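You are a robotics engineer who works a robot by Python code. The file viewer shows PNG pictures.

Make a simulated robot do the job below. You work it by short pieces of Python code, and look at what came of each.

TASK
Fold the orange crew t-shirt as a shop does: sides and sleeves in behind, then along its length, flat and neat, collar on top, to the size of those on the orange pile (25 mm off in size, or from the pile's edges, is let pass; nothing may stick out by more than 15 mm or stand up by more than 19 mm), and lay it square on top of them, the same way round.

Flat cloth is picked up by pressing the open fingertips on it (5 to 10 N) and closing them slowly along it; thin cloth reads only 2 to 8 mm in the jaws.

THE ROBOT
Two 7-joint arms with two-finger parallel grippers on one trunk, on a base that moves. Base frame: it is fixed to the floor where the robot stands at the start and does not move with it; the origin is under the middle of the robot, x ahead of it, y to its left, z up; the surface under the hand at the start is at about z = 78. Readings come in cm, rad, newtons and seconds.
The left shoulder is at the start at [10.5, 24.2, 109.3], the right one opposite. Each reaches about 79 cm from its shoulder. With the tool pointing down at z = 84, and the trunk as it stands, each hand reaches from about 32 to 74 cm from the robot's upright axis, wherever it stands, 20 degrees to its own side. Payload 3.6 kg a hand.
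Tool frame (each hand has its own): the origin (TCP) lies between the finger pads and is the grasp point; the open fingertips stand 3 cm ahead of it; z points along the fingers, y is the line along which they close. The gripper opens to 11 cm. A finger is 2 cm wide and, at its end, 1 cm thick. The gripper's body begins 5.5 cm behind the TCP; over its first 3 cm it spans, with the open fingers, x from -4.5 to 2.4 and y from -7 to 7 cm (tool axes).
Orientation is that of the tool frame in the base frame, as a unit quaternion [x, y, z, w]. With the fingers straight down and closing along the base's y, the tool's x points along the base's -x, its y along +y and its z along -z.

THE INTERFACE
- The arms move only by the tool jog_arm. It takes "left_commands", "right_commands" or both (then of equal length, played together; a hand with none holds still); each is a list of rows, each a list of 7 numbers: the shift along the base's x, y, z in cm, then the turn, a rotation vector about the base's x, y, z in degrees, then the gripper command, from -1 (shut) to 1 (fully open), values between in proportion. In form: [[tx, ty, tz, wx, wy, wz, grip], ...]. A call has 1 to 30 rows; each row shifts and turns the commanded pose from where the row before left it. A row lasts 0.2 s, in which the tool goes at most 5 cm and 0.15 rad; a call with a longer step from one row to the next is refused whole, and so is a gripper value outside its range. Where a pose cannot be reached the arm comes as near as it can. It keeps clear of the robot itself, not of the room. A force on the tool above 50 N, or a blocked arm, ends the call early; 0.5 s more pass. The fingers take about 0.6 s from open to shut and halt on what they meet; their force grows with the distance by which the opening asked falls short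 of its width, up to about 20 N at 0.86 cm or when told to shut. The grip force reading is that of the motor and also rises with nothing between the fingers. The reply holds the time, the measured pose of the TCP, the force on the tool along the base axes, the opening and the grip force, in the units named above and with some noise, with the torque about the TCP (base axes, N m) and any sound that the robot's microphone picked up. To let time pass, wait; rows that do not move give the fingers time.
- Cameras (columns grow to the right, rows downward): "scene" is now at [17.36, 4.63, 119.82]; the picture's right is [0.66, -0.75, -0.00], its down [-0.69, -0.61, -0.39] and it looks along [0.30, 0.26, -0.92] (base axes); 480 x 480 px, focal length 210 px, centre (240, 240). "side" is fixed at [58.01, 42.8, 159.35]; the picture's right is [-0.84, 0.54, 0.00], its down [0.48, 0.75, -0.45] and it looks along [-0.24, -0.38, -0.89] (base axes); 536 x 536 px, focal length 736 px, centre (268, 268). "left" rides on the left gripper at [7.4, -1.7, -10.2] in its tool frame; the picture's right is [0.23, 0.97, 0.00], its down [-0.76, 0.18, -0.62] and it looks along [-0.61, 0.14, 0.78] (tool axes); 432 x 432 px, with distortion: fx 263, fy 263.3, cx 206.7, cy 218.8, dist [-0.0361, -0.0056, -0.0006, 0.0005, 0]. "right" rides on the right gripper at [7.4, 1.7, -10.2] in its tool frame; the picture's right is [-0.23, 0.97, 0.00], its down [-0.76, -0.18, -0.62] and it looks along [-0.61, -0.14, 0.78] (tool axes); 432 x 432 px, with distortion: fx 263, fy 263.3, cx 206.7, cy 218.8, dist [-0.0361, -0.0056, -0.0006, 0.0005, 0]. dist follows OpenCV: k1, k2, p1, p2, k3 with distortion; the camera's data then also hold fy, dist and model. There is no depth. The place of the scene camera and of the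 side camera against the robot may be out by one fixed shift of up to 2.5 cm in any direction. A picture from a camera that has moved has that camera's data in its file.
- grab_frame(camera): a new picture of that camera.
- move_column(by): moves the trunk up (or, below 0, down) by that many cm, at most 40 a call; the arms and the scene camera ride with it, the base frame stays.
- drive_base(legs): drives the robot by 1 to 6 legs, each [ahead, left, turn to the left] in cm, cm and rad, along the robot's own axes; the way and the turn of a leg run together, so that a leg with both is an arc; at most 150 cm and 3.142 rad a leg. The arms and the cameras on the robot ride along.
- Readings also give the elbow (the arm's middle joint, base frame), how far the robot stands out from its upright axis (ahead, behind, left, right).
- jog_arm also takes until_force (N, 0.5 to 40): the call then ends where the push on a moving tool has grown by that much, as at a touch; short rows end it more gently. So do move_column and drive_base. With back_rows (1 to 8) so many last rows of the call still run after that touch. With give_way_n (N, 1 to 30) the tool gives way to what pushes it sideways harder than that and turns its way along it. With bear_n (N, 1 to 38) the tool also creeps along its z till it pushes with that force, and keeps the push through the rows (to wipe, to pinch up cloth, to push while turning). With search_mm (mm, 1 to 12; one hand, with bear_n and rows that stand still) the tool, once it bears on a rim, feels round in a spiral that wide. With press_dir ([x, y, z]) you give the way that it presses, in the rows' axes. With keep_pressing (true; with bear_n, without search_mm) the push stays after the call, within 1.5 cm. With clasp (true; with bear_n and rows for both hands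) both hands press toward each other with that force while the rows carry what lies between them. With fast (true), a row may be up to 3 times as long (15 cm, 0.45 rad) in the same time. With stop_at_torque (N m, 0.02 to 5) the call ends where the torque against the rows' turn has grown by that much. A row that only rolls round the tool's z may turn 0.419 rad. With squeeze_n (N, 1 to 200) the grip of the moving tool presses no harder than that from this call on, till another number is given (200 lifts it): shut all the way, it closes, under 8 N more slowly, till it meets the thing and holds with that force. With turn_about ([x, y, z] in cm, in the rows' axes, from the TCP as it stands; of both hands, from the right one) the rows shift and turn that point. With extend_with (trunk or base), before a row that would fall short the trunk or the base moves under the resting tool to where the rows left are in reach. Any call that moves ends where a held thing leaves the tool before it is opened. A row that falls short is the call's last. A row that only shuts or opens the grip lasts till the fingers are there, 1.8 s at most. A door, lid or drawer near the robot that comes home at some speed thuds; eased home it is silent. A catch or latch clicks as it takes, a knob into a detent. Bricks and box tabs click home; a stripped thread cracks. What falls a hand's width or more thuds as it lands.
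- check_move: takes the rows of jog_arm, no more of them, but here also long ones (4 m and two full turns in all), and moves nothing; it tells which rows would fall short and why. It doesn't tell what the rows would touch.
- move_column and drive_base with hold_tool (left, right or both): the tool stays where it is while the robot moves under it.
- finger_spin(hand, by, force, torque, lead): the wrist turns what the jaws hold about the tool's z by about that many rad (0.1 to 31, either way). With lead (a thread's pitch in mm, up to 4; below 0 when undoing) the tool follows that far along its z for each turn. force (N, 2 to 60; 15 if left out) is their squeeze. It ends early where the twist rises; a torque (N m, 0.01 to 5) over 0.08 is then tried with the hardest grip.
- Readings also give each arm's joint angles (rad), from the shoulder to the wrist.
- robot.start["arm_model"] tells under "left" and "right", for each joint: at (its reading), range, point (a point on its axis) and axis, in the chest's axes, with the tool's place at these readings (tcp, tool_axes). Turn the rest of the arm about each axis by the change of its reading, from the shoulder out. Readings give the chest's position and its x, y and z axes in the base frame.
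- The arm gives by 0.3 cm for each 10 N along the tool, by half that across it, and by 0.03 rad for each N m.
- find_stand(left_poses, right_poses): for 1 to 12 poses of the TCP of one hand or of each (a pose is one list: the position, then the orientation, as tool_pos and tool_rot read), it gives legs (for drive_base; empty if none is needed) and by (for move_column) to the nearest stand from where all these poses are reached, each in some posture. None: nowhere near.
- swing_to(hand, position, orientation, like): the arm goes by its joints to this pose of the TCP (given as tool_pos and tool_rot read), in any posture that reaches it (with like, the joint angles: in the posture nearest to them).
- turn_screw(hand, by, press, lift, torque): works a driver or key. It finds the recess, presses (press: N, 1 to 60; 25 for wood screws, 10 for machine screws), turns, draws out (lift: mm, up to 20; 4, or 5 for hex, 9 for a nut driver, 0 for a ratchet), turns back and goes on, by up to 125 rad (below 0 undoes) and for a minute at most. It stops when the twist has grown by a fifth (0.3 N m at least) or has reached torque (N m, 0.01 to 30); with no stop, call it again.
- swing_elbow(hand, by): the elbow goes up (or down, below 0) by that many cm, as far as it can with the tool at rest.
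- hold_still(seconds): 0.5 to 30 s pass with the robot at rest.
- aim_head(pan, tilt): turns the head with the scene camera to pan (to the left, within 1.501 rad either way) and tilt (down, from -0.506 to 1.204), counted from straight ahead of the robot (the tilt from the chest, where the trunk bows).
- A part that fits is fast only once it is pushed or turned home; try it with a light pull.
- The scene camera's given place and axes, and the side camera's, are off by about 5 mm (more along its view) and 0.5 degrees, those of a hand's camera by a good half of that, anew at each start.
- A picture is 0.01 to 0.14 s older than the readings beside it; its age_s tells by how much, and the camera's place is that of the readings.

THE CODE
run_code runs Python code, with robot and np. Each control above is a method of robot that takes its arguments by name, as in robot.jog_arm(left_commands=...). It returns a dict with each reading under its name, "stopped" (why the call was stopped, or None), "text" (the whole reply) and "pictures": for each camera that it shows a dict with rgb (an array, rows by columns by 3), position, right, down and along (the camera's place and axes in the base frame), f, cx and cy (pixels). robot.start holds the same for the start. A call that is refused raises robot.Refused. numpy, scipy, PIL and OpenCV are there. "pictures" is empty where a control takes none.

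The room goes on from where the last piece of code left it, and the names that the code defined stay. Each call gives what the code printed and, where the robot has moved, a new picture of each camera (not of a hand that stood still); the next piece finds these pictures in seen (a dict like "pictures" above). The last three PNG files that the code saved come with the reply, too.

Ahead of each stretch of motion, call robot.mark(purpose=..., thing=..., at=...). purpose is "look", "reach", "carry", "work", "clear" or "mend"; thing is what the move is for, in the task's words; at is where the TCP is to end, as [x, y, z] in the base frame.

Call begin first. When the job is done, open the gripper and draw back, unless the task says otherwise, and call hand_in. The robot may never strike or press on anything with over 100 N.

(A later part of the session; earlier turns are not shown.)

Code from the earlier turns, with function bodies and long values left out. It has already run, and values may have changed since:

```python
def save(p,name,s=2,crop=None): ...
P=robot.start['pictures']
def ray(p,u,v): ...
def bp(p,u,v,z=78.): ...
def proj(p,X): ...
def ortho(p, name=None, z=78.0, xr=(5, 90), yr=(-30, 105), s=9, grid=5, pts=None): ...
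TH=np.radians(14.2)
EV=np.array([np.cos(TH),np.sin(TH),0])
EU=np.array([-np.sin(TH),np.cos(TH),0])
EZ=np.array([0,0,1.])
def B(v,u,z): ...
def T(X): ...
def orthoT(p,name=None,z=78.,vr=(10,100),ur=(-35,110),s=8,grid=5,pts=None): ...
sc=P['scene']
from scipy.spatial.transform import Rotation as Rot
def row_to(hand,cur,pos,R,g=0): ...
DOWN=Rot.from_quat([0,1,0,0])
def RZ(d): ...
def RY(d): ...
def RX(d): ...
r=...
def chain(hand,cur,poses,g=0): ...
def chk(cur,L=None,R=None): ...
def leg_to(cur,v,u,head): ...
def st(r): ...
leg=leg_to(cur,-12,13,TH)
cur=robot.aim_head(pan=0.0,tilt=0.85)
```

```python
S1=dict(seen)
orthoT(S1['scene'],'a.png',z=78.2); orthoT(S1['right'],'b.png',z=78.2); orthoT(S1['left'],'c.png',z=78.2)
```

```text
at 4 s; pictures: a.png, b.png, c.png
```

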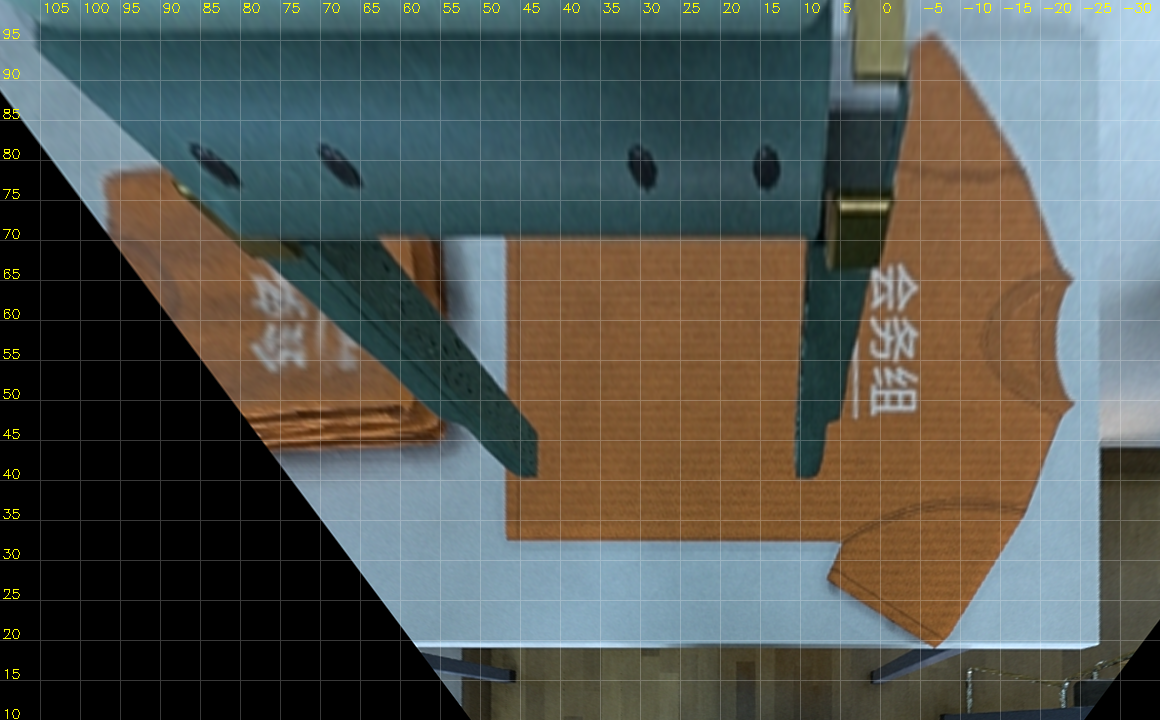

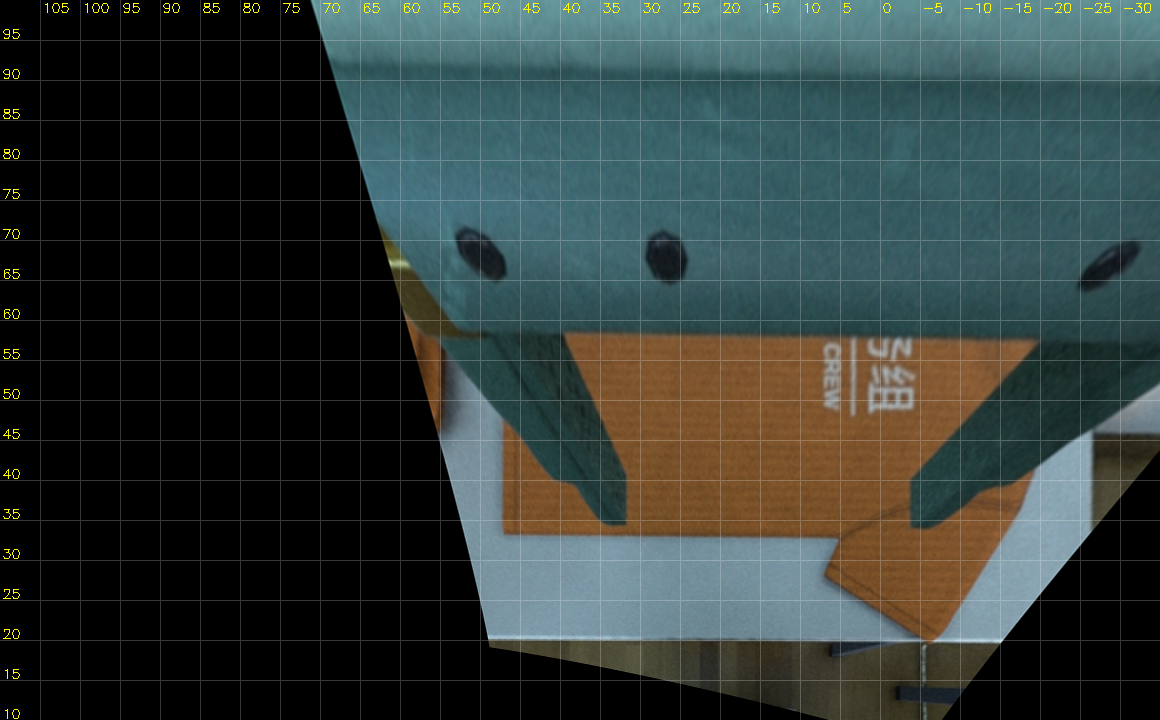

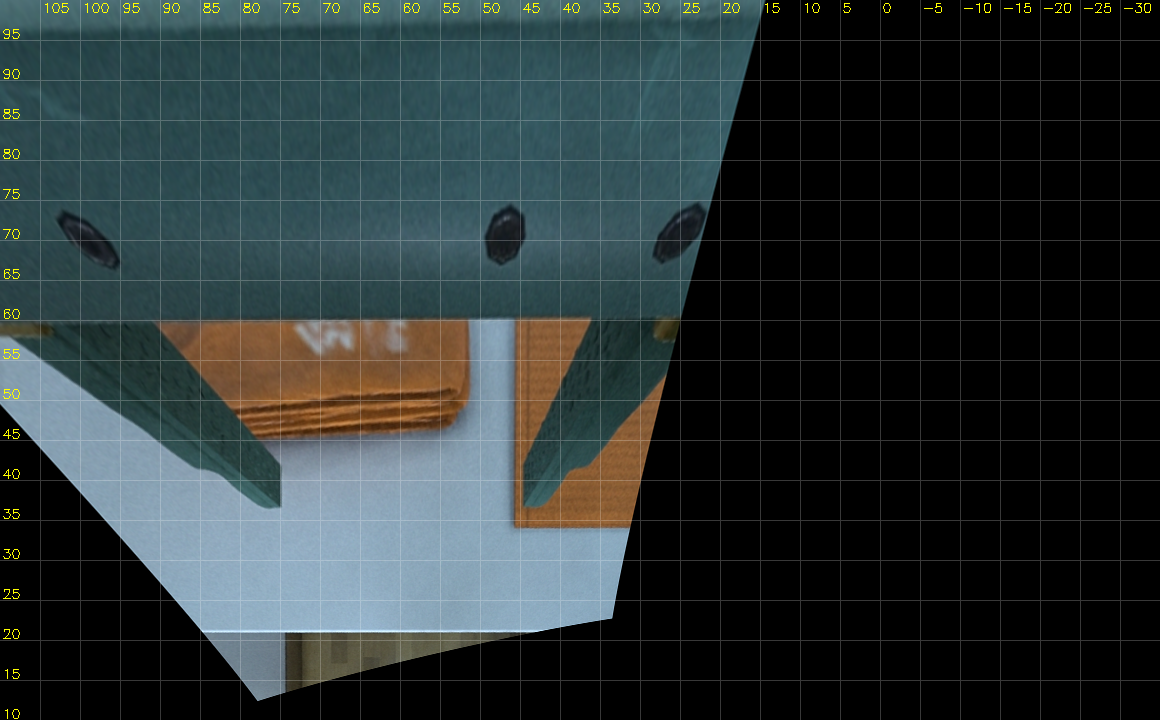

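```python
from scipy.interpolate import PchipInterpolator, CubicSpline
from scipy.spatial.transform import Slerp
RT=Rot.from_euler('z',TH)
def ORI(yaw,fwd=0,side=0):
    # yaw about z from the default; fwd>0: fingers point toward +v; side>0: fingers point toward +u
    return RT*RX(side)*RY(-fwd)*RZ(yaw)*DOWN
def G(w): return float(np.clip(2*w/11.-1,-1,1))
grip={'left':1.0,'right':1.0}
def dense(hand,cur,wps,start=None):
    p=[T(cur[hand+'_tool_pos']) if start is None else np.array(start[0],float)]; R=[Rot.from_quat(cur[hand+'_tool_rot']) if start is None else start[1]]; g=[grip[hand]]
    for w in wps:
        p.append(np.array(w[0],float)); R.append(w[1] if len(w)>1 and w[1] is not None else R[-1]); g.append(w[2] if len(w)>2 else g[-1])
    return np.array(p),R,np.array(g)
def plan(cur,L=None,R=None,step=3.5,rstep=0.12,n=None,ease=True,start={}):
    H={h:dense(h,cur,w,start.get(h)) for h,w in (('left',L),('right',R)) if w}
    m=len(next(iter(H.values()))[0]); seg=np.zeros(m-1)
    for h,(p,Rs,g) in H.items():
        assert len(p)==m
        for i in range(m-1): seg[i]=max(seg[i],np.linalg.norm(p[i+1]-p[i])/step,(Rs[i+1]*Rs[i].inv()).magnitude()/rstep,0.05)
    t=np.r_[0,np.cumsum(seg)]
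    if n is None: n=int(np.ceil(t[-1]))+(2 if ease else 0)
    w=np.ones(n)
    if ease and n>=4: w[0]=w[-1]=0.35; w[1]=w[-2]=0.75
    s=np.r_[0,np.cumsum(w)]; s=np.clip(s/s[-1]*t[-1],0,t[-1]); out={}
    for h,(p,Rs,g) in H.items():
        pp=(PchipInterpolator(t,p)(s) if m>2 else np.array([np.interp(s,t,p[:,k]) for k in range(3)]).T)
        rr=Slerp(t,Rot.from_quat([x.as_quat() for x in Rs]))(s); gg=np.interp(s,t,g)
        out[h+'_commands']=[[float(x) for x in list(B(*(pp[i+1]-pp[i])))+list(np.degrees((rr[i+1]*rr[i].inv()).as_rotvec()))+[gg[i+1]]] for i in range(n)]
    return out
def run(cmd,**kw):
    global cur
    cur=robot.jog_arm(**cmd,**kw)
    for h in ('left','right'):
        if h+'_commands' in cmd: grip[h]=cmd[h+'_commands'][-1][6]
    st(cur); return cur
def mark(purpose,thing,p): robot.mark(purpose=purpose,thing=thing,at=[float(x) for x in B(*p)])
OL=ORI(-90); OR=ORI(90)
cmd=plan(cur,L=[([44,44,88],OL,G(4))],R=[([44,-18,88],OR,G(4))],step=4)
print(len(cmd['left_commands']),robot.check_move(**cmd)['text'])
```

```text
16 every row is in reach
at 4 s; pictures: scene, side
```

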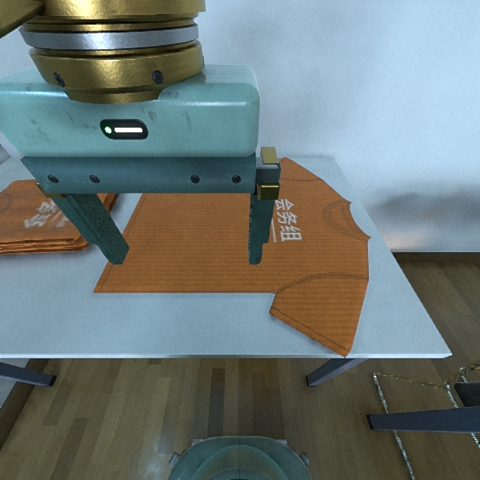

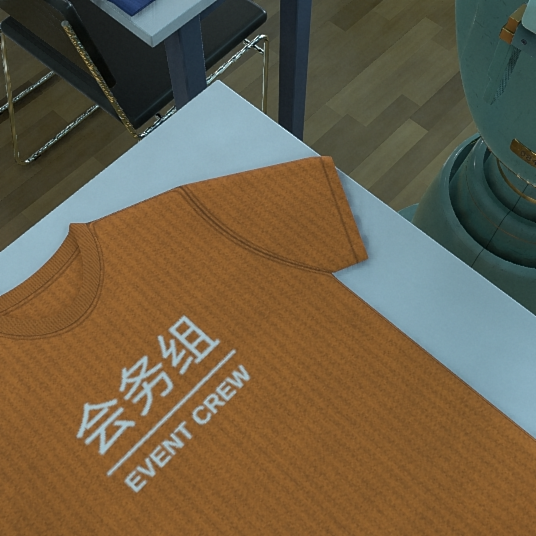

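```python
mark('reach','orange crew t-shirt, hem and shoulder on the near fold line',(44,44,81))
run(cmd)
S2={k:robot.grab_frame(camera=k)['pictures'][k] for k in ('left','right','scene','side')}
orthoT(S2['left'],'a.png',z=78.2,vr=(25,65),ur=(25,60),s=20,grid=2,pts=[T(cur['left_tool_pos'])])
orthoT(S2['right'],'b.png',z=78.2,vr=(25,65),ur=(-30,10),s=20,grid=2,pts=[T(cur['right_tool_pos'])])
orthoT(S2['scene'],'c.png',z=78.2)
```

```text
t 8.1 stopped None base vu [-11.9  12.9] head 0.1 chest [ -3.6  12.9 109.8] travel [-21.1, 55.2]
  left [43.9  43.97 88.12] F [-0.2  0.1 -0.2] w 3.91 gf 0.1 q [ 1.25  0.77 -0.79  1.59  2.13 -2.48 -0.  ] elb [20. 57. 98.]
  right [ 43.91 -17.94  88.04] F [ 0.2  0.4 -0.1] w 4.14 gf 0.2 q [ 1.56  0.88 -1.28  1.59  2.11 -2.05 -0.2 ] elb [ 20. -34. 105.]
at 8 s; pictures: scene, right, left, side, a.png, b.png, c.png
```

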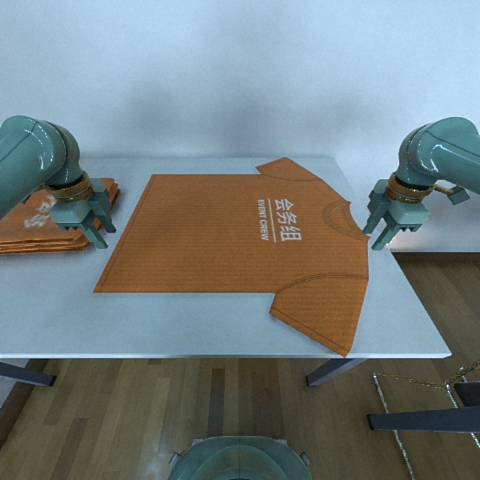

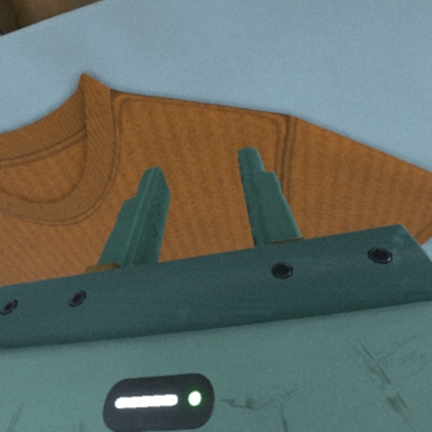

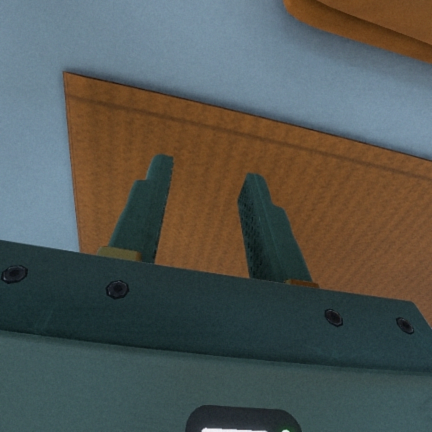

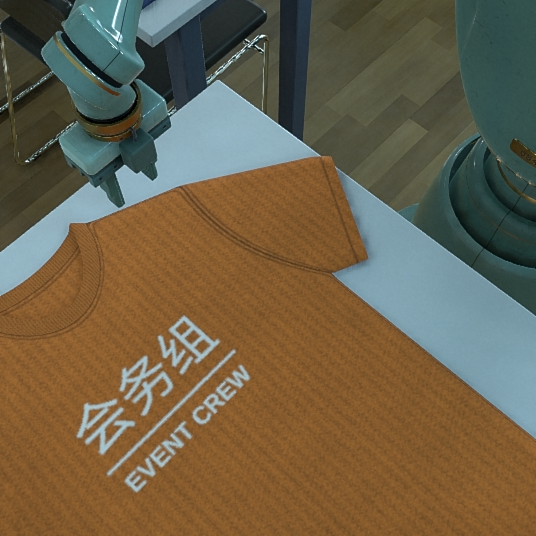

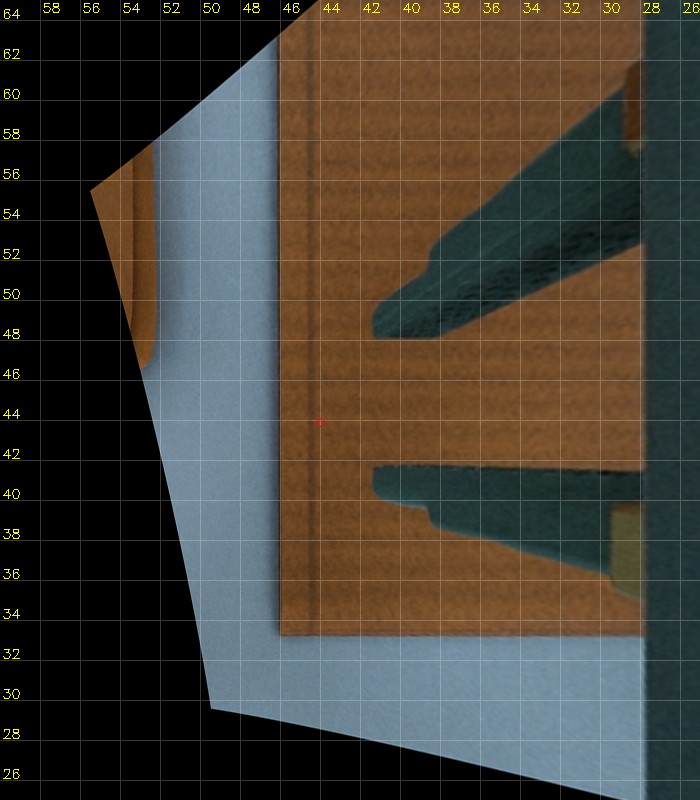

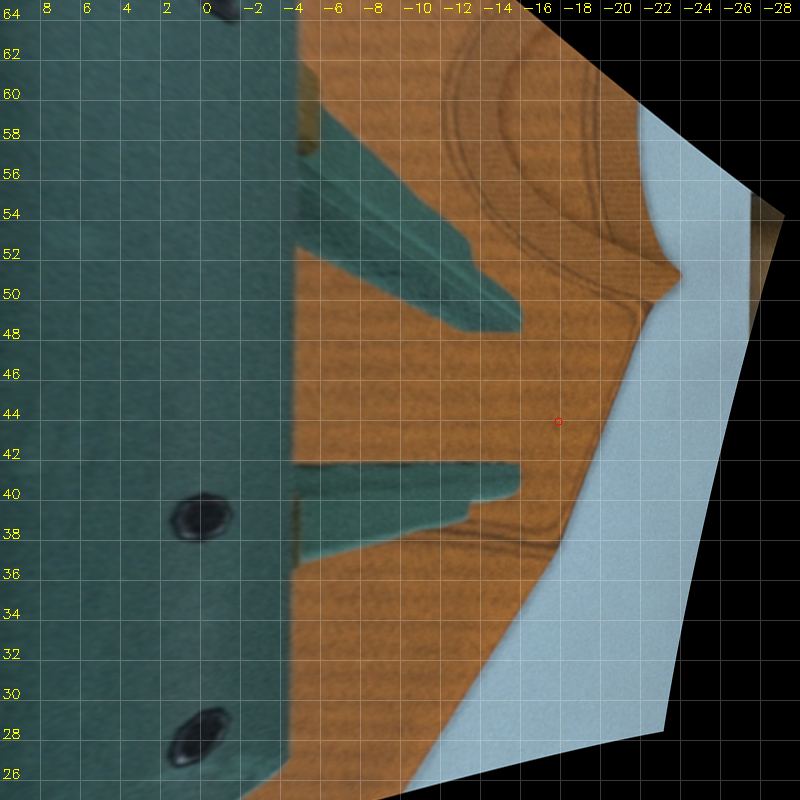

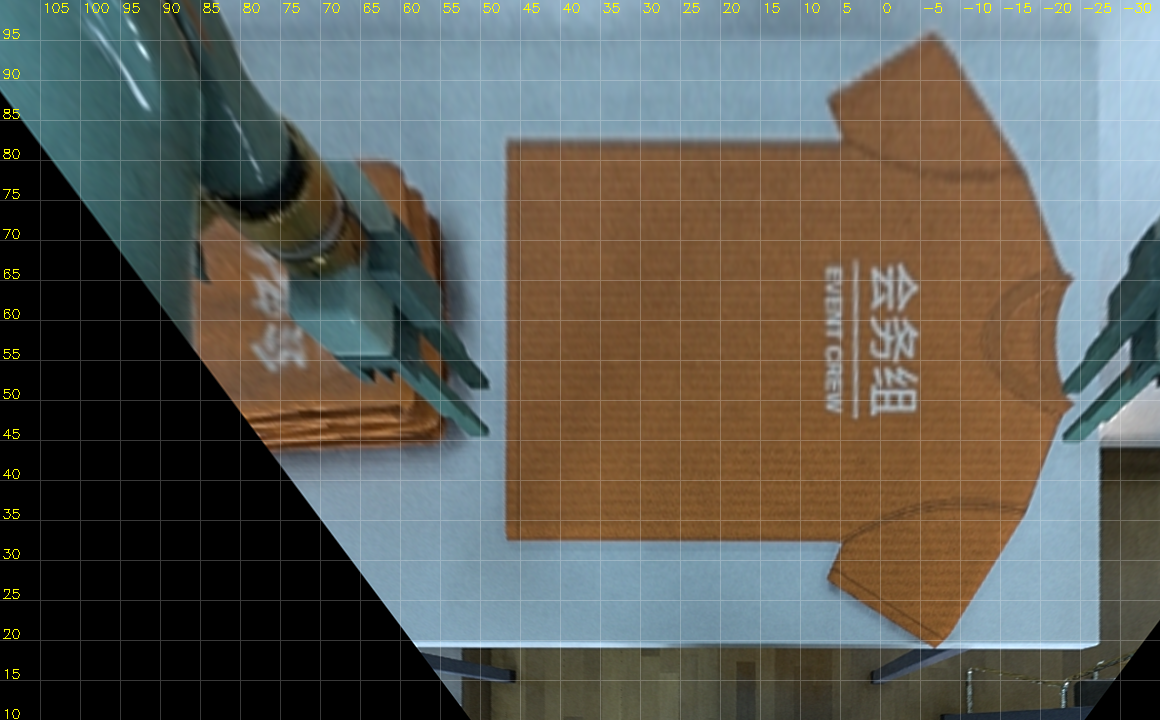

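```python
run(plan(cur,L=[([44.2,44.2,81.9],OL)],R=[([44.8,-18.2,81.9],OR)],step=2.5))
def still(n,hands=('left','right'),g=None):
    return {h+'_commands':[[0,0,0,0,0,0,(grip[h] if g is None else float(grip[h]+(g-grip[h])*(i+1)/n))] for i in range(n)] for h in hands}
run(still(5),bear_n=7); print(cur['text'])
```

```text
t 9.4 stopped None base vu [-11.9  12.9] head 0.1 chest [ -3.6  12.9 109.8] travel [-21.1, 55.2]
  left [44.16 44.22 81.86] F [ 0.  -0.3  0. ] w 3.91 gf 0.0 q [ 1.07  0.7  -0.68  1.54  1.88 -2.38 -0.17] elb [18. 56. 94.]
  right [ 44.79 -18.27  81.89] F [0.  0.1 0.1] w 4.14 gf 0.1 q [ 1.43  0.84 -1.26  1.51  1.93 -1.91 -0.33] elb [ 20. -33. 102.]
t 10.9 stopped None base vu [-11.9  12.9] head 0.1 chest [ -3.7  12.9 109.8] travel [-21.1, 55.2]
  left [44.16 44.25 81.41] F [-0.1 -0.2  7.5] w 3.91 gf 0.1 q [ 1.06  0.69 -0.67  1.54  1.85 -2.37 -0.19] elb [18. 55. 94.]
  right [ 44.75 -18.26  81.51] F [-0.6 -0.3  7.5] w 4.07 gf 0.0 q [ 1.42  0.84 -1.26  1.51  1.92 -1.9  -0.34] elb [ 20. -33. 101.]
time: 10.9
left_tool_pos: [31.96, 53.73, 81.41]
left_tool_rot: [0.614, 0.789, 0.003, -0.001]
left_wrist_force: [-0.1, -0.2, 7.5]
left_mean force: [0.11, -0.18, 4.81]
left_ft_torque: [-0.01, 0.09, 0.01]
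left_grip_width: 3.91
left_finger_force: 0.1
left_joint angles: [1.058, 0.688, -0.668, 1.536, 1.854, -2.365, -0.188]
left_elbow: [4.19, 58.2, 93.69]
right_tool_pos: [47.86, -6.72, 81.51]
right_tool_rot: [0.789, -0.614, 0.002, -0.003]
right_wrist_force: [-0.5, -0.4, 7.5]
right_mean force: [0.25, 0.16, 4.87]
right_ft_torque: [0.12, -0.12, 0.01]
right_grip_width: 4.07
right_finger_force: 0.0
right_joint angles: [1.417, 0.843, -1.258, 1.506, 1.916, -1.895, -0.34]
right_elbow: [27.09, -26.9, 101.4]
left joints allow a turn about the tool's z of: [2.967, -3.316]
right joints allow a turn about the tool's z of: [3.491, -2.793]
trunk travel left (down, up): [-21.1, 55.2]
robot x, y, heading: [-14.69, 9.57, 0.25]
stands out: [62.0, 30.0, 50.0, 53.0]
chest position: [-6.79, 11.56, 109.81]
chest axes: [[0.942, 0.237, -0.2377], [-0.244, 0.9698, 0.0], [0.2305, 0.058, 0.9713]]
head pan, tilt: [-0.002, 0.85]
at 11 s; pictures: scene, right, left, side
```

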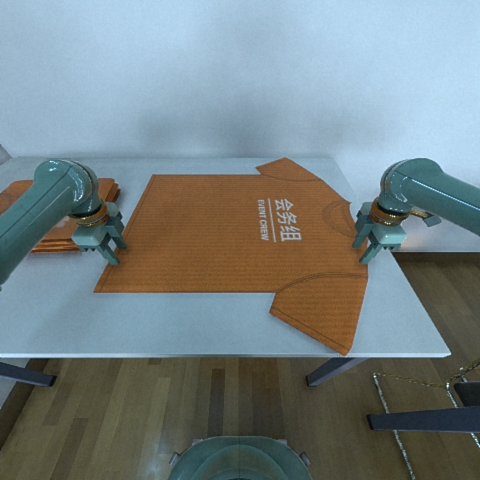

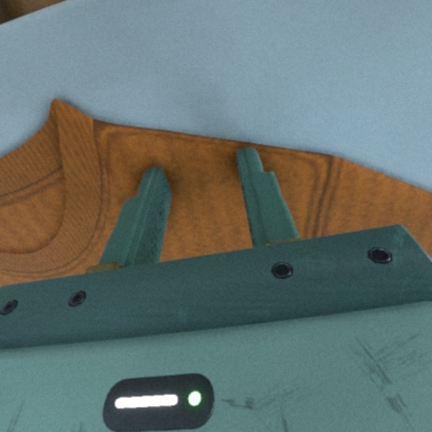

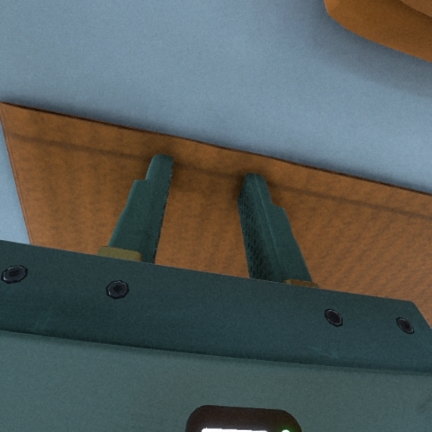

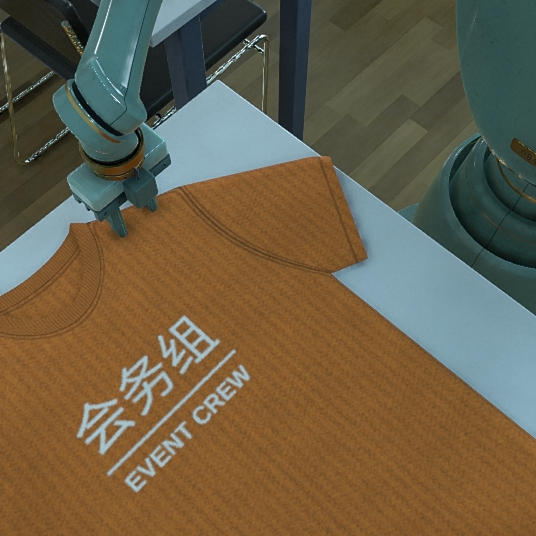

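```python
mark('reach','orange crew t-shirt, pinch on the near fold line',(44.2,44.2,81.4))
c=still(7,g=-1)
for h in c: c[h].append([0,0,0,0,0,0,-1])
c['right_commands'][0][3:6]=[float(x) for x in -0.3*EU]
run(c,bear_n=7)
```

```text
t 18.5 stopped None base vu [-11.9  12.9] head 0.1 chest [ -3.7  12.9 109.8] travel [-21.1, 55.2]
  left [44.18 44.23 81.41] F [-0.6 -0.5  7.2] w 0.65 gf 3.0 q [ 1.06  0.69 -0.67  1.54  1.85 -2.36 -0.19] elb [18. 56. 94.]
  right [ 44.77 -18.19  81.51] F [ 1.5 -0.4  6.6] w 0.65 gf 2.9 q [ 1.41  0.85 -1.25  1.52  1.91 -1.89 -0.34] elb [ 20. -33. 101.]
at 19 s; pictures: scene, right, left, side
```

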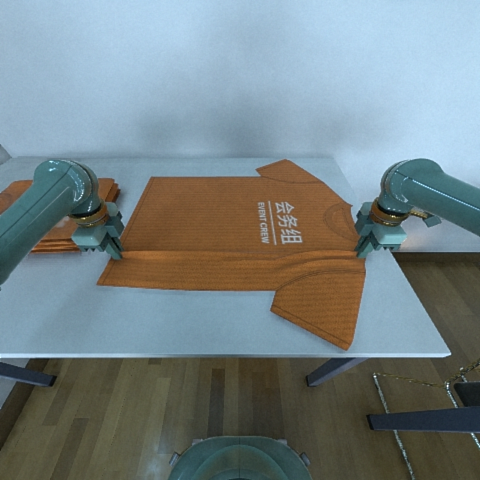

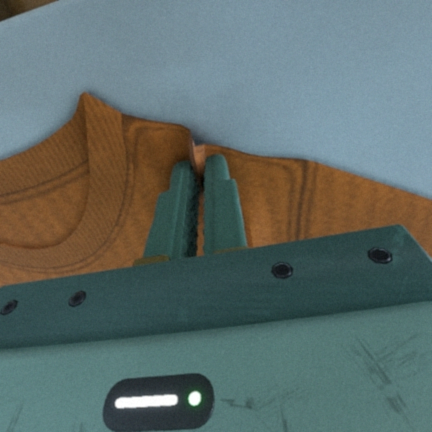

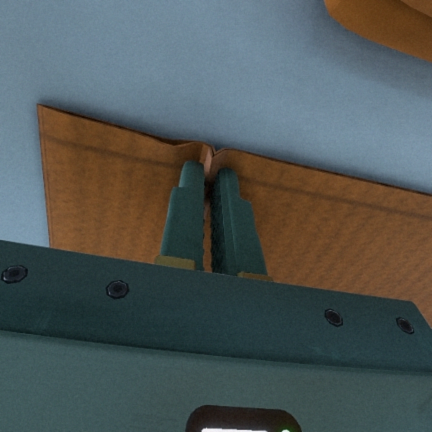

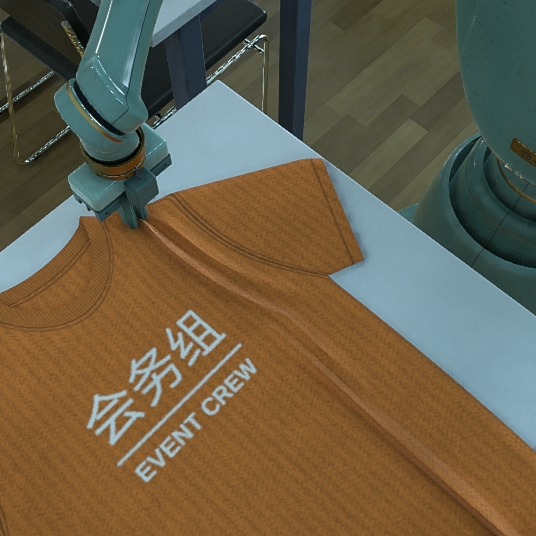

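```python
uL,uR=44.3,-18.3
def both(pts,fw=None,du=0):
    L=[([v,uL+du,z],ORI(-90,(fw[i] if fw else 0))) for i,(v,z) in enumerate(pts)]
    R=[([v+0.5,uR+du,z],ORI(90,(fw[i] if fw else 0))) for i,(v,z) in enumerate(pts)]
    return L,R
L,R=both([(44.2,86),(42,96),(32,105),(17,108)])
print(robot.check_move(**plan(cur,L,R,step=2.5))['text'])
mark('work','orange crew t-shirt, lift by the near fold line',(42,44.3,97))
L,R=both([(44.2,86),(42,97)])
run(plan(cur,L,R,step=2))
```

```text
left hand would fall short: row 17, 18, 19, 20 (row 17: joint 1, 5 at its end (1 is at the shoulder); short by 1.3 cm and 0.0 rad; another posture of the arm reaches the last pose; with extend_with the robot looks for a place from which the rows are in reach)
right hand would fall short: row 17, 18, 19, 20 (row 17: joint 1, 5 at its end (1 is at the shoulder); short by 0.7 cm and 0.0 rad; another posture of the arm reaches the last pose; with extend_with the robot looks for a place from which the rows are in reach)
t 21.1 stopped None base vu [-11.9  12.9] head 0.1 chest [ -3.6  12.9 109.8] travel [-21.1, 55.2]
  left [41.96 44.26 96.59] F [-0.1 -0.6 -0.5] w 0.61 gf 2.8 q [ 1.59  0.9  -1.05  1.67  2.44 -2.49  0.12] elb [ 20.  60. 106.]
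  right [ 42.5  -18.33  96.58] F [ 0.5  0.3 -0.5] w 0.61 gf 2.4 q [ 1.79  0.92 -1.34  1.64  2.38 -2.25 -0.05] elb [ 19. -34. 110.]
at 21 s; pictures: scene, right, left, side
```

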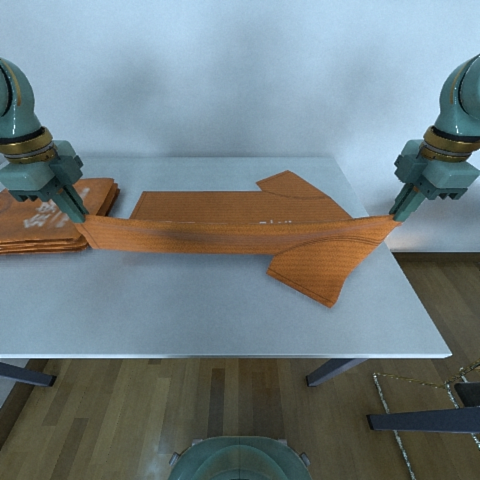

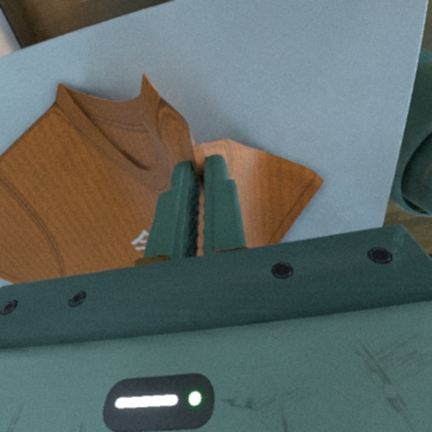

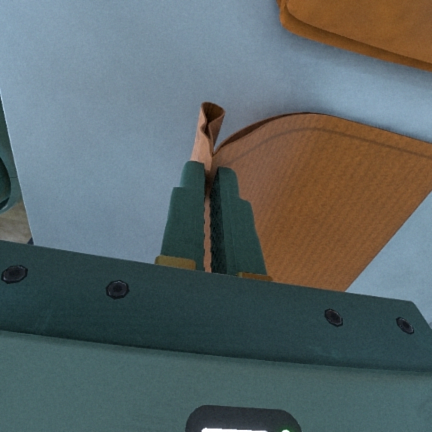

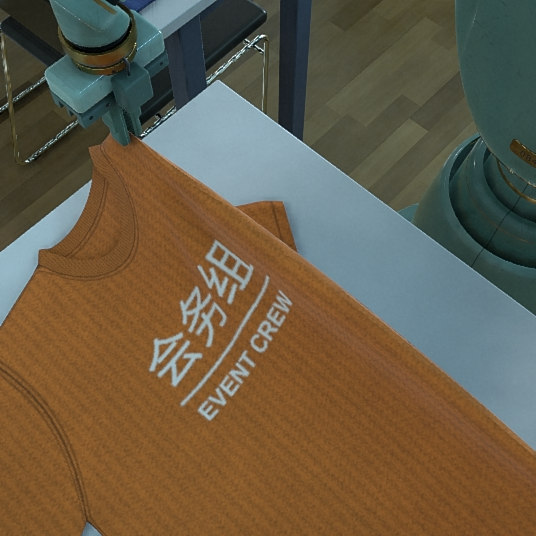

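```python
for v,z in ((15,102),(15,98),(16,100),(24,103),(30,104)):
    L,R=both([((v+42)/2,(z+97)/2+1),(v,z)])
    print(v,z,robot.check_move(**plan(cur,L,R,step=2.5))['text'][:260])
```

```text
15 102 left hand would fall short: row 12, 13, 14 (row 12: joint 4, 5 at its end (1 is at the shoulder); short by 0.7 cm and 0.0 rad; the last pose is in reach with the trunk moved by -10.0 cm; with extend_with the robot looks for a place from which the rows are in r
15 98 left hand would fall short: row 11, 12, 13 (row 11: joint 4 at its end (1 is at the shoulder); short by 2.2 cm and 0.0 rad; the last pose is in reach with the trunk moved by -15.0 cm; with extend_with the robot looks for a place from which the rows are in reac
16 100 left hand would fall short: row 11, 12, 13 (row 11: joint 4 at its end (1 is at the shoulder); short by 0.6 cm and 0.0 rad; the last pose is in reach with the trunk moved by -10.0 cm; with extend_with the robot looks for a place from which the rows are in reac
24 103 every row is in reach
30 104 every row is in reach
at 22 s; pictures: scene, side
```

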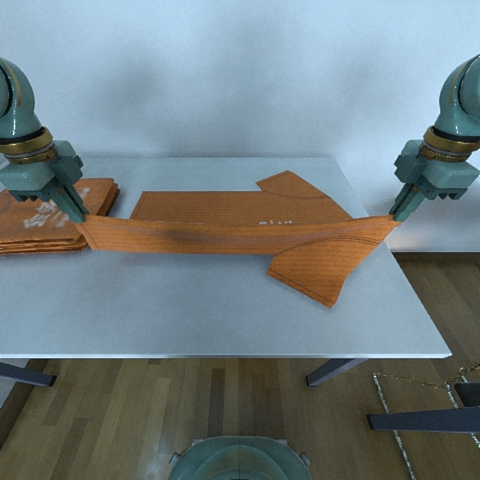

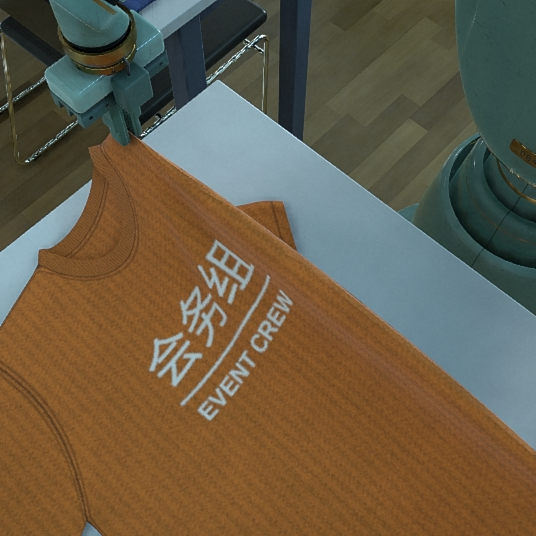

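```python
mark('work','orange crew t-shirt, lift to turn it face down',(26,44.3,135))
L,R=both([(35,101.5),(26,103.5)])
run(plan(cur,L,R,step=2.5))
cur=robot.move_column(by=31); st(cur); print(cur['chest axes'])
```

```text
t 24.4 stopped None base vu [-11.9  12.9] head 0.1 chest [ -3.6  12.9 109.7] travel [-21.1, 55.2]
  left [ 26.02  44.25 103.58] F [ 0.1 -0.8 -0.3] w 0.61 gf 1.9 q [ 2.05  1.27 -1.33  2.23  2.85 -2.42  0.39] elb [ 10.  66. 113.]
  right [ 26.53 -18.32 103.49] F [ 0.3  0.7 -0.5] w 0.61 gf 2.3 q [ 2.13  1.26 -1.43  2.22  2.81 -2.36  0.33] elb [ 10. -40. 114.]
t 28.8 stopped None base vu [-11.9  12.9] head 0.1 chest [-11.4  12.9 140.7] travel [-52.1, 24.2]
  left [ 26.09  44.3  134.46] F [-0.1 -0.6 -0.9] w 0.61 gf 2.4 q [ 1.89  1.12 -1.52  1.96  2.66 -2.3   0.15] elb [  6.  64. 146.]
  right [ 26.52 -18.27 134.42] F [ 0.2  1.  -0.5] w 0.61 gf 2.3 q [ 1.91  1.1  -1.54  1.94  2.64 -2.27  0.12] elb [  6. -38. 146.]
[[0.9695, 0.2439, -0.0224], [-0.244, 0.9698, 0.0], [0.0217, 0.0055, 0.9997]]
at 29 s; pictures: scene, right, left, side
```

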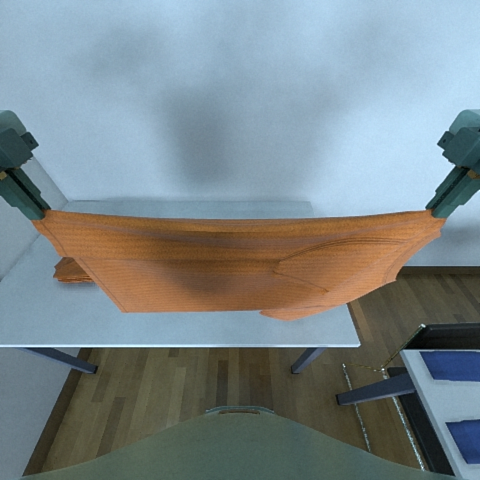

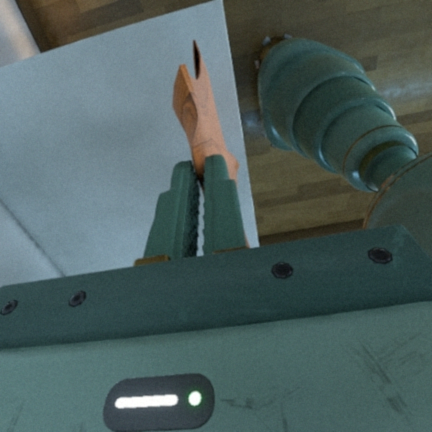

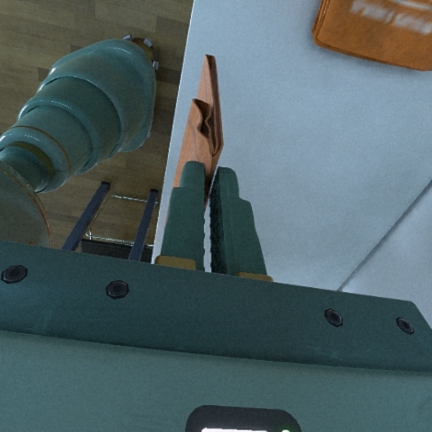

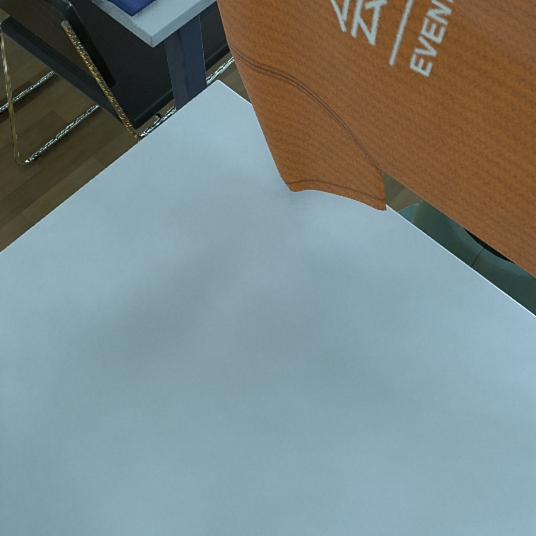

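```python
S3=dict(seen)
save(seen['scene'],'a.png',3,(20,180,460,360))
def orthoV(p,name,v0,ur=(-30,55),zr=(75,140),s=12):
    q=dict(p)
    for k in ('position','right','down','along'):
        t=T(np.array(p[k])); q[k]=np.array([t[2],t[1],t[0]])
    return ortho(q,name,v0,zr,ur,s,5)
orthoV(seen['scene'],'b.png',25.5)
save(seen['left'],'c.png',4,(140,40,290,230))
```

```text
at 29 s; pictures: a.png, b.png, c.png
```

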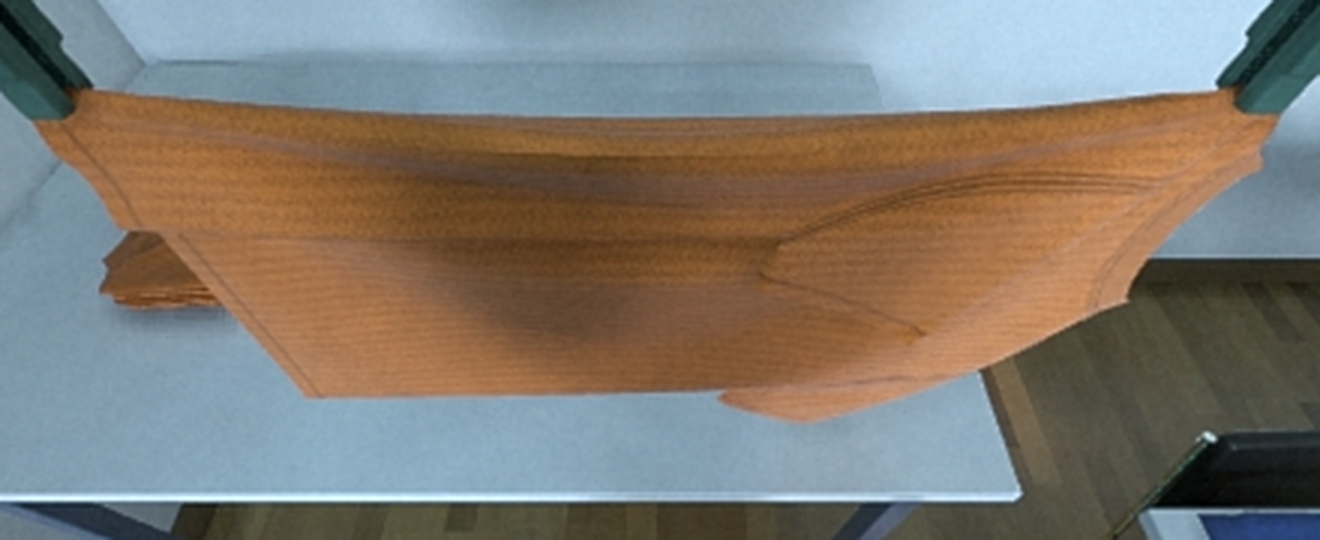

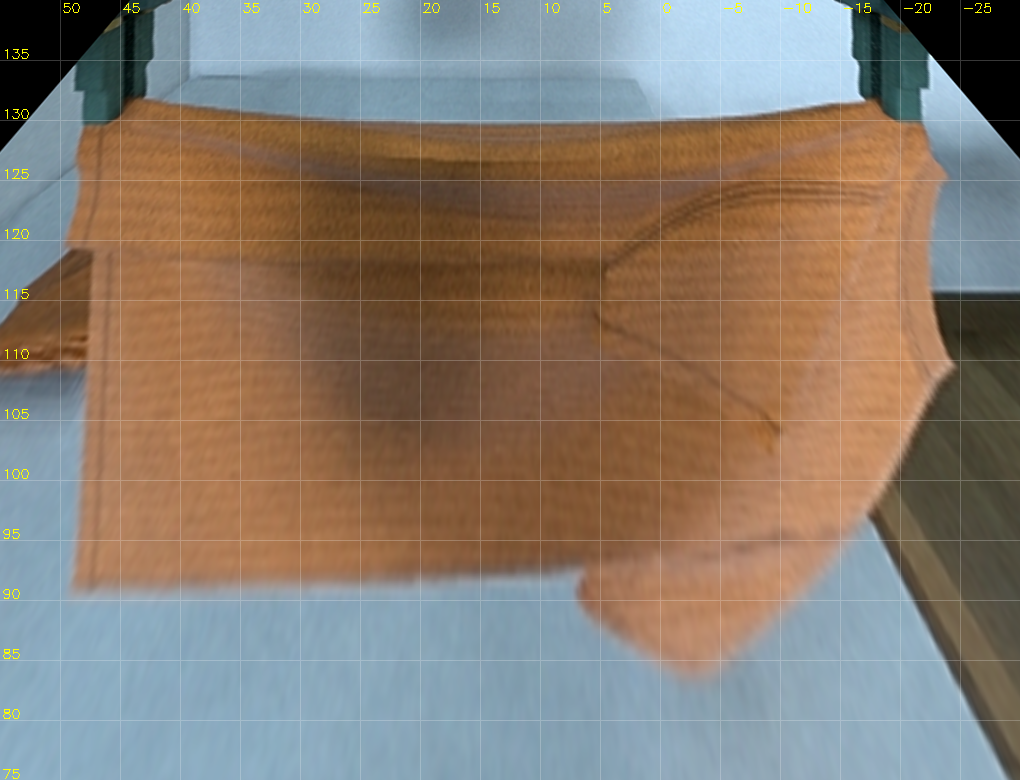

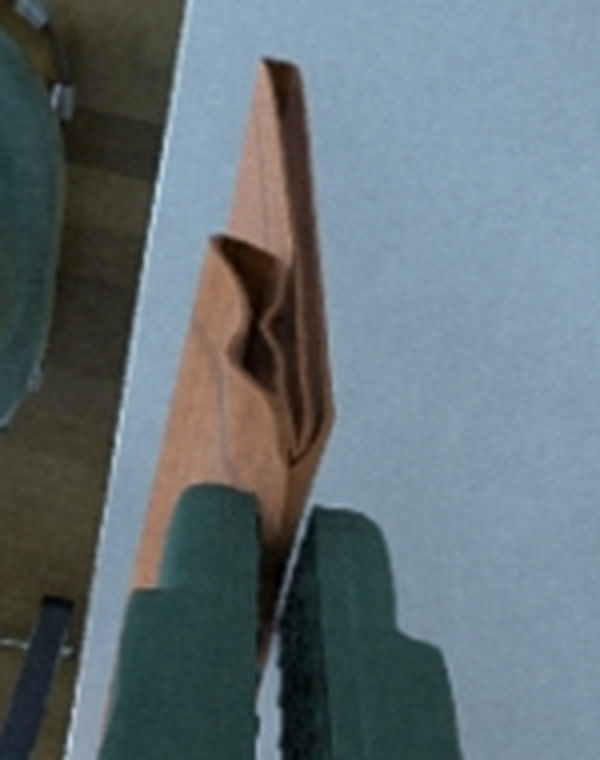

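```python
def tri(*obs):
    A=np.zeros((3,3)); b=np.zeros(3)
    for p,u,v in obs:
        d=ray(p,u,v); d/=np.linalg.norm(d); M=np.eye(3)-np.outer(d,d); A+=M; b+=M@np.array(p['position'])
    X=np.linalg.solve(A,b)
    res=[float(np.linalg.norm(np.cross(X-np.array(p['position']),ray(p,u,v)/np.linalg.norm(ray(p,u,v))))) for p,u,v in obs]
    return T(X).round(2),np.round(res,2)
print(tri((S3['side'],292,191),(S3['scene'],286,320)),tri((S3['side'],386,210),(S3['scene'],260,313)))
for v in (14,16):
  for f in (0,-10):
    L,R=both([(v,134.5)],[f])
    print(v,f,robot.check_move(**plan(cur,L,R,step=2))['text'][:260])
```

```text
(array([27.27, -4.38, 80.32]), array([1.13, 1.13])) (array([26.04,  6.83, 88.42]), array([0.39, 0.39]))
14 0 every row is in reach
14 -10 every row is in reach
16 0 every row is in reach
16 -10 every row is in reach
at 29 s; pictures: scene, side
```

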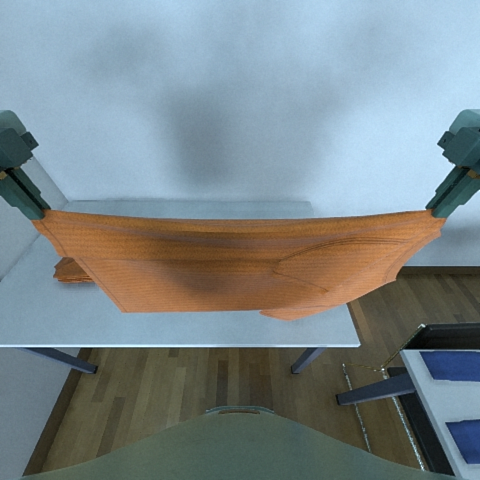

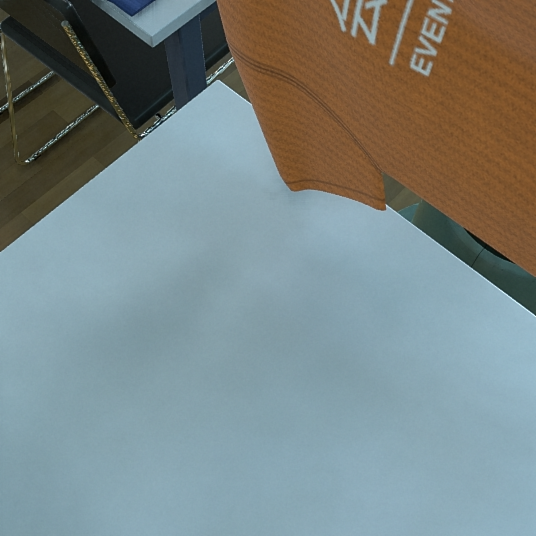

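```python
mark('work','orange crew t-shirt, hang it before the table edge',(15.5,44.3,109))
L,R=both([(15.5,134.6)],[-8])
run(plan(cur,L,R,step=2))
cur=robot.move_column(by=-26); st(cur); print(cur['chest axes'])
```

```text
t 31.5 stopped None base vu [-11.9  12.9] head 0.1 chest [-11.5  12.9 140.8] travel [-52.1, 24.2]
  left [ 15.46  44.31 134.71] F [ 0.2 -0.7 -0.4] w 0.61 gf 2.4 q [ 2.55  1.25 -2.16  2.25  2.86 -2.15  0.13] elb [ -1.  66. 150.]
  right [ 15.92 -18.37 134.67] F [ 0.1  0.2 -0.7] w 0.61 gf 1.5 q [ 2.48  1.23 -2.09  2.23  2.86 -2.17  0.15] elb [ -0. -40. 150.]
t 33.9 stopped None base vu [-11.9  12.9] head 0.1 chest [ -9.3  12.9 127.2] travel [-38.6, 37.7]
  left [ 15.45  44.26 121.28] F [ 0.1 -0.3 -0.7] w 0.61 gf 2.3 q [ 2.9   1.23 -2.44  2.32  2.86 -2.07  0.06] elb [ -1.  66. 138.]
  right [ 15.96 -18.34 121.28] F [ 0.1  0.7 -0.6] w 0.61 gf 1.6 q [ 2.81  1.23 -2.35  2.3   2.87 -2.09  0.09] elb [ -1. -40. 138.]
[[0.9665, 0.2432, -0.0819], [-0.244, 0.9698, 0.0001], [0.0795, 0.0199, 0.9966]]
at 34 s; pictures: scene, right, left, side
```

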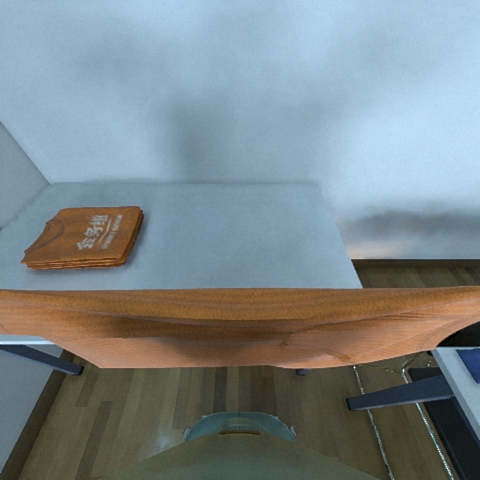

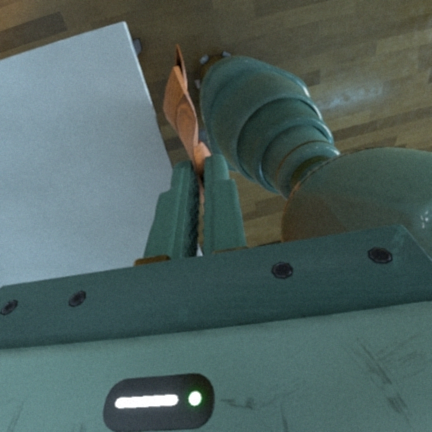

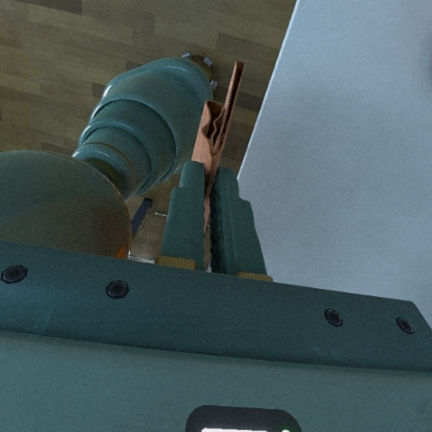

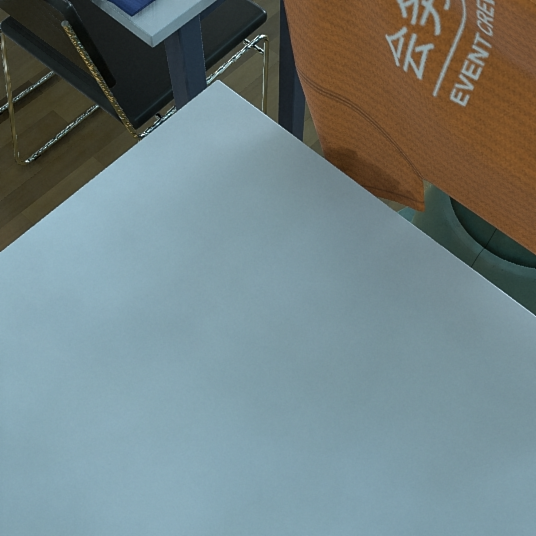

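```python
S4=dict(seen); c4=cur
def onU(p,px,py,u0):
    d=T(ray(p,px,py)); o=T(p['position']); return o+d*(u0-o[1])/d[1]
ch=T(cur['chest position']); ax=T(np.array(cur['chest axes']))
print(ch,ax)
for cam,pts in (('left',[(75,157),(100,170),(120,192),(131,220),(131,243),(125,200),(150,150),(183,120)]),('right',[(320,152),(298,175),(284,205),(283,230)])):
    for q in pts:
        X=onU(S4[cam],*q,12.9); print(cam,q,X.round(1),(ax@(X-ch)).round(1))
save(S4['left'],'a.png',3,(0,30,300,260)); save(S4['right'],'b.png',3,(130,20,432,260))
save(S4['scene'],'c.png',7,(10,190,170,285))
```

```text
[ -9.2789609   12.90036374 127.2       ] [[ 9.96627687e-01 -1.32047936e-03 -8.19000000e-02]
 [ 1.35443745e-03  1.00002310e+00  1.00000000e-04]
 [ 8.19525223e-02 -2.09974714e-04  9.96600000e-01]]
left (75, 157) [-22.1  12.9  69.8] [ -8.1  -0.  -58.3]
left (100, 170) [-13.5  12.9  72.8] [  0.2  -0.  -54.5]
left (120, 192) [-5.1 12.9 80. ] [  8.1   0.  -46.7]
left (131, 220) [ 1.  12.9 88.8] [ 13.4   0.  -37.5]
left (131, 243) [ 3.4 12.9 95.3] [ 15.3   0.  -30.7]
left (125, 200) [-2.8 12.9 82.5] [ 10.1   0.  -44. ]
left (150, 150) [-5.7 12.9 54. ] [  9.5  -0.  -72.7]
left (183, 120) [-2.4 12.9 18.3] [  15.8   -0.  -108. ]
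right (320, 152) [-18.7  12.9  64.7] [ -4.3  -0.  -63. ]
right (298, 175) [-8.4 12.9 73.3] [  5.3  -0.  -53.6]
right (284, 205) [-0.6 12.9 83.9] [ 12.2   0.  -42.4]
right (283, 230) [ 2.7 12.9 91.8] [ 14.8   0.  -34.3]
at 34 s; pictures: a.png, b.png, c.png
```

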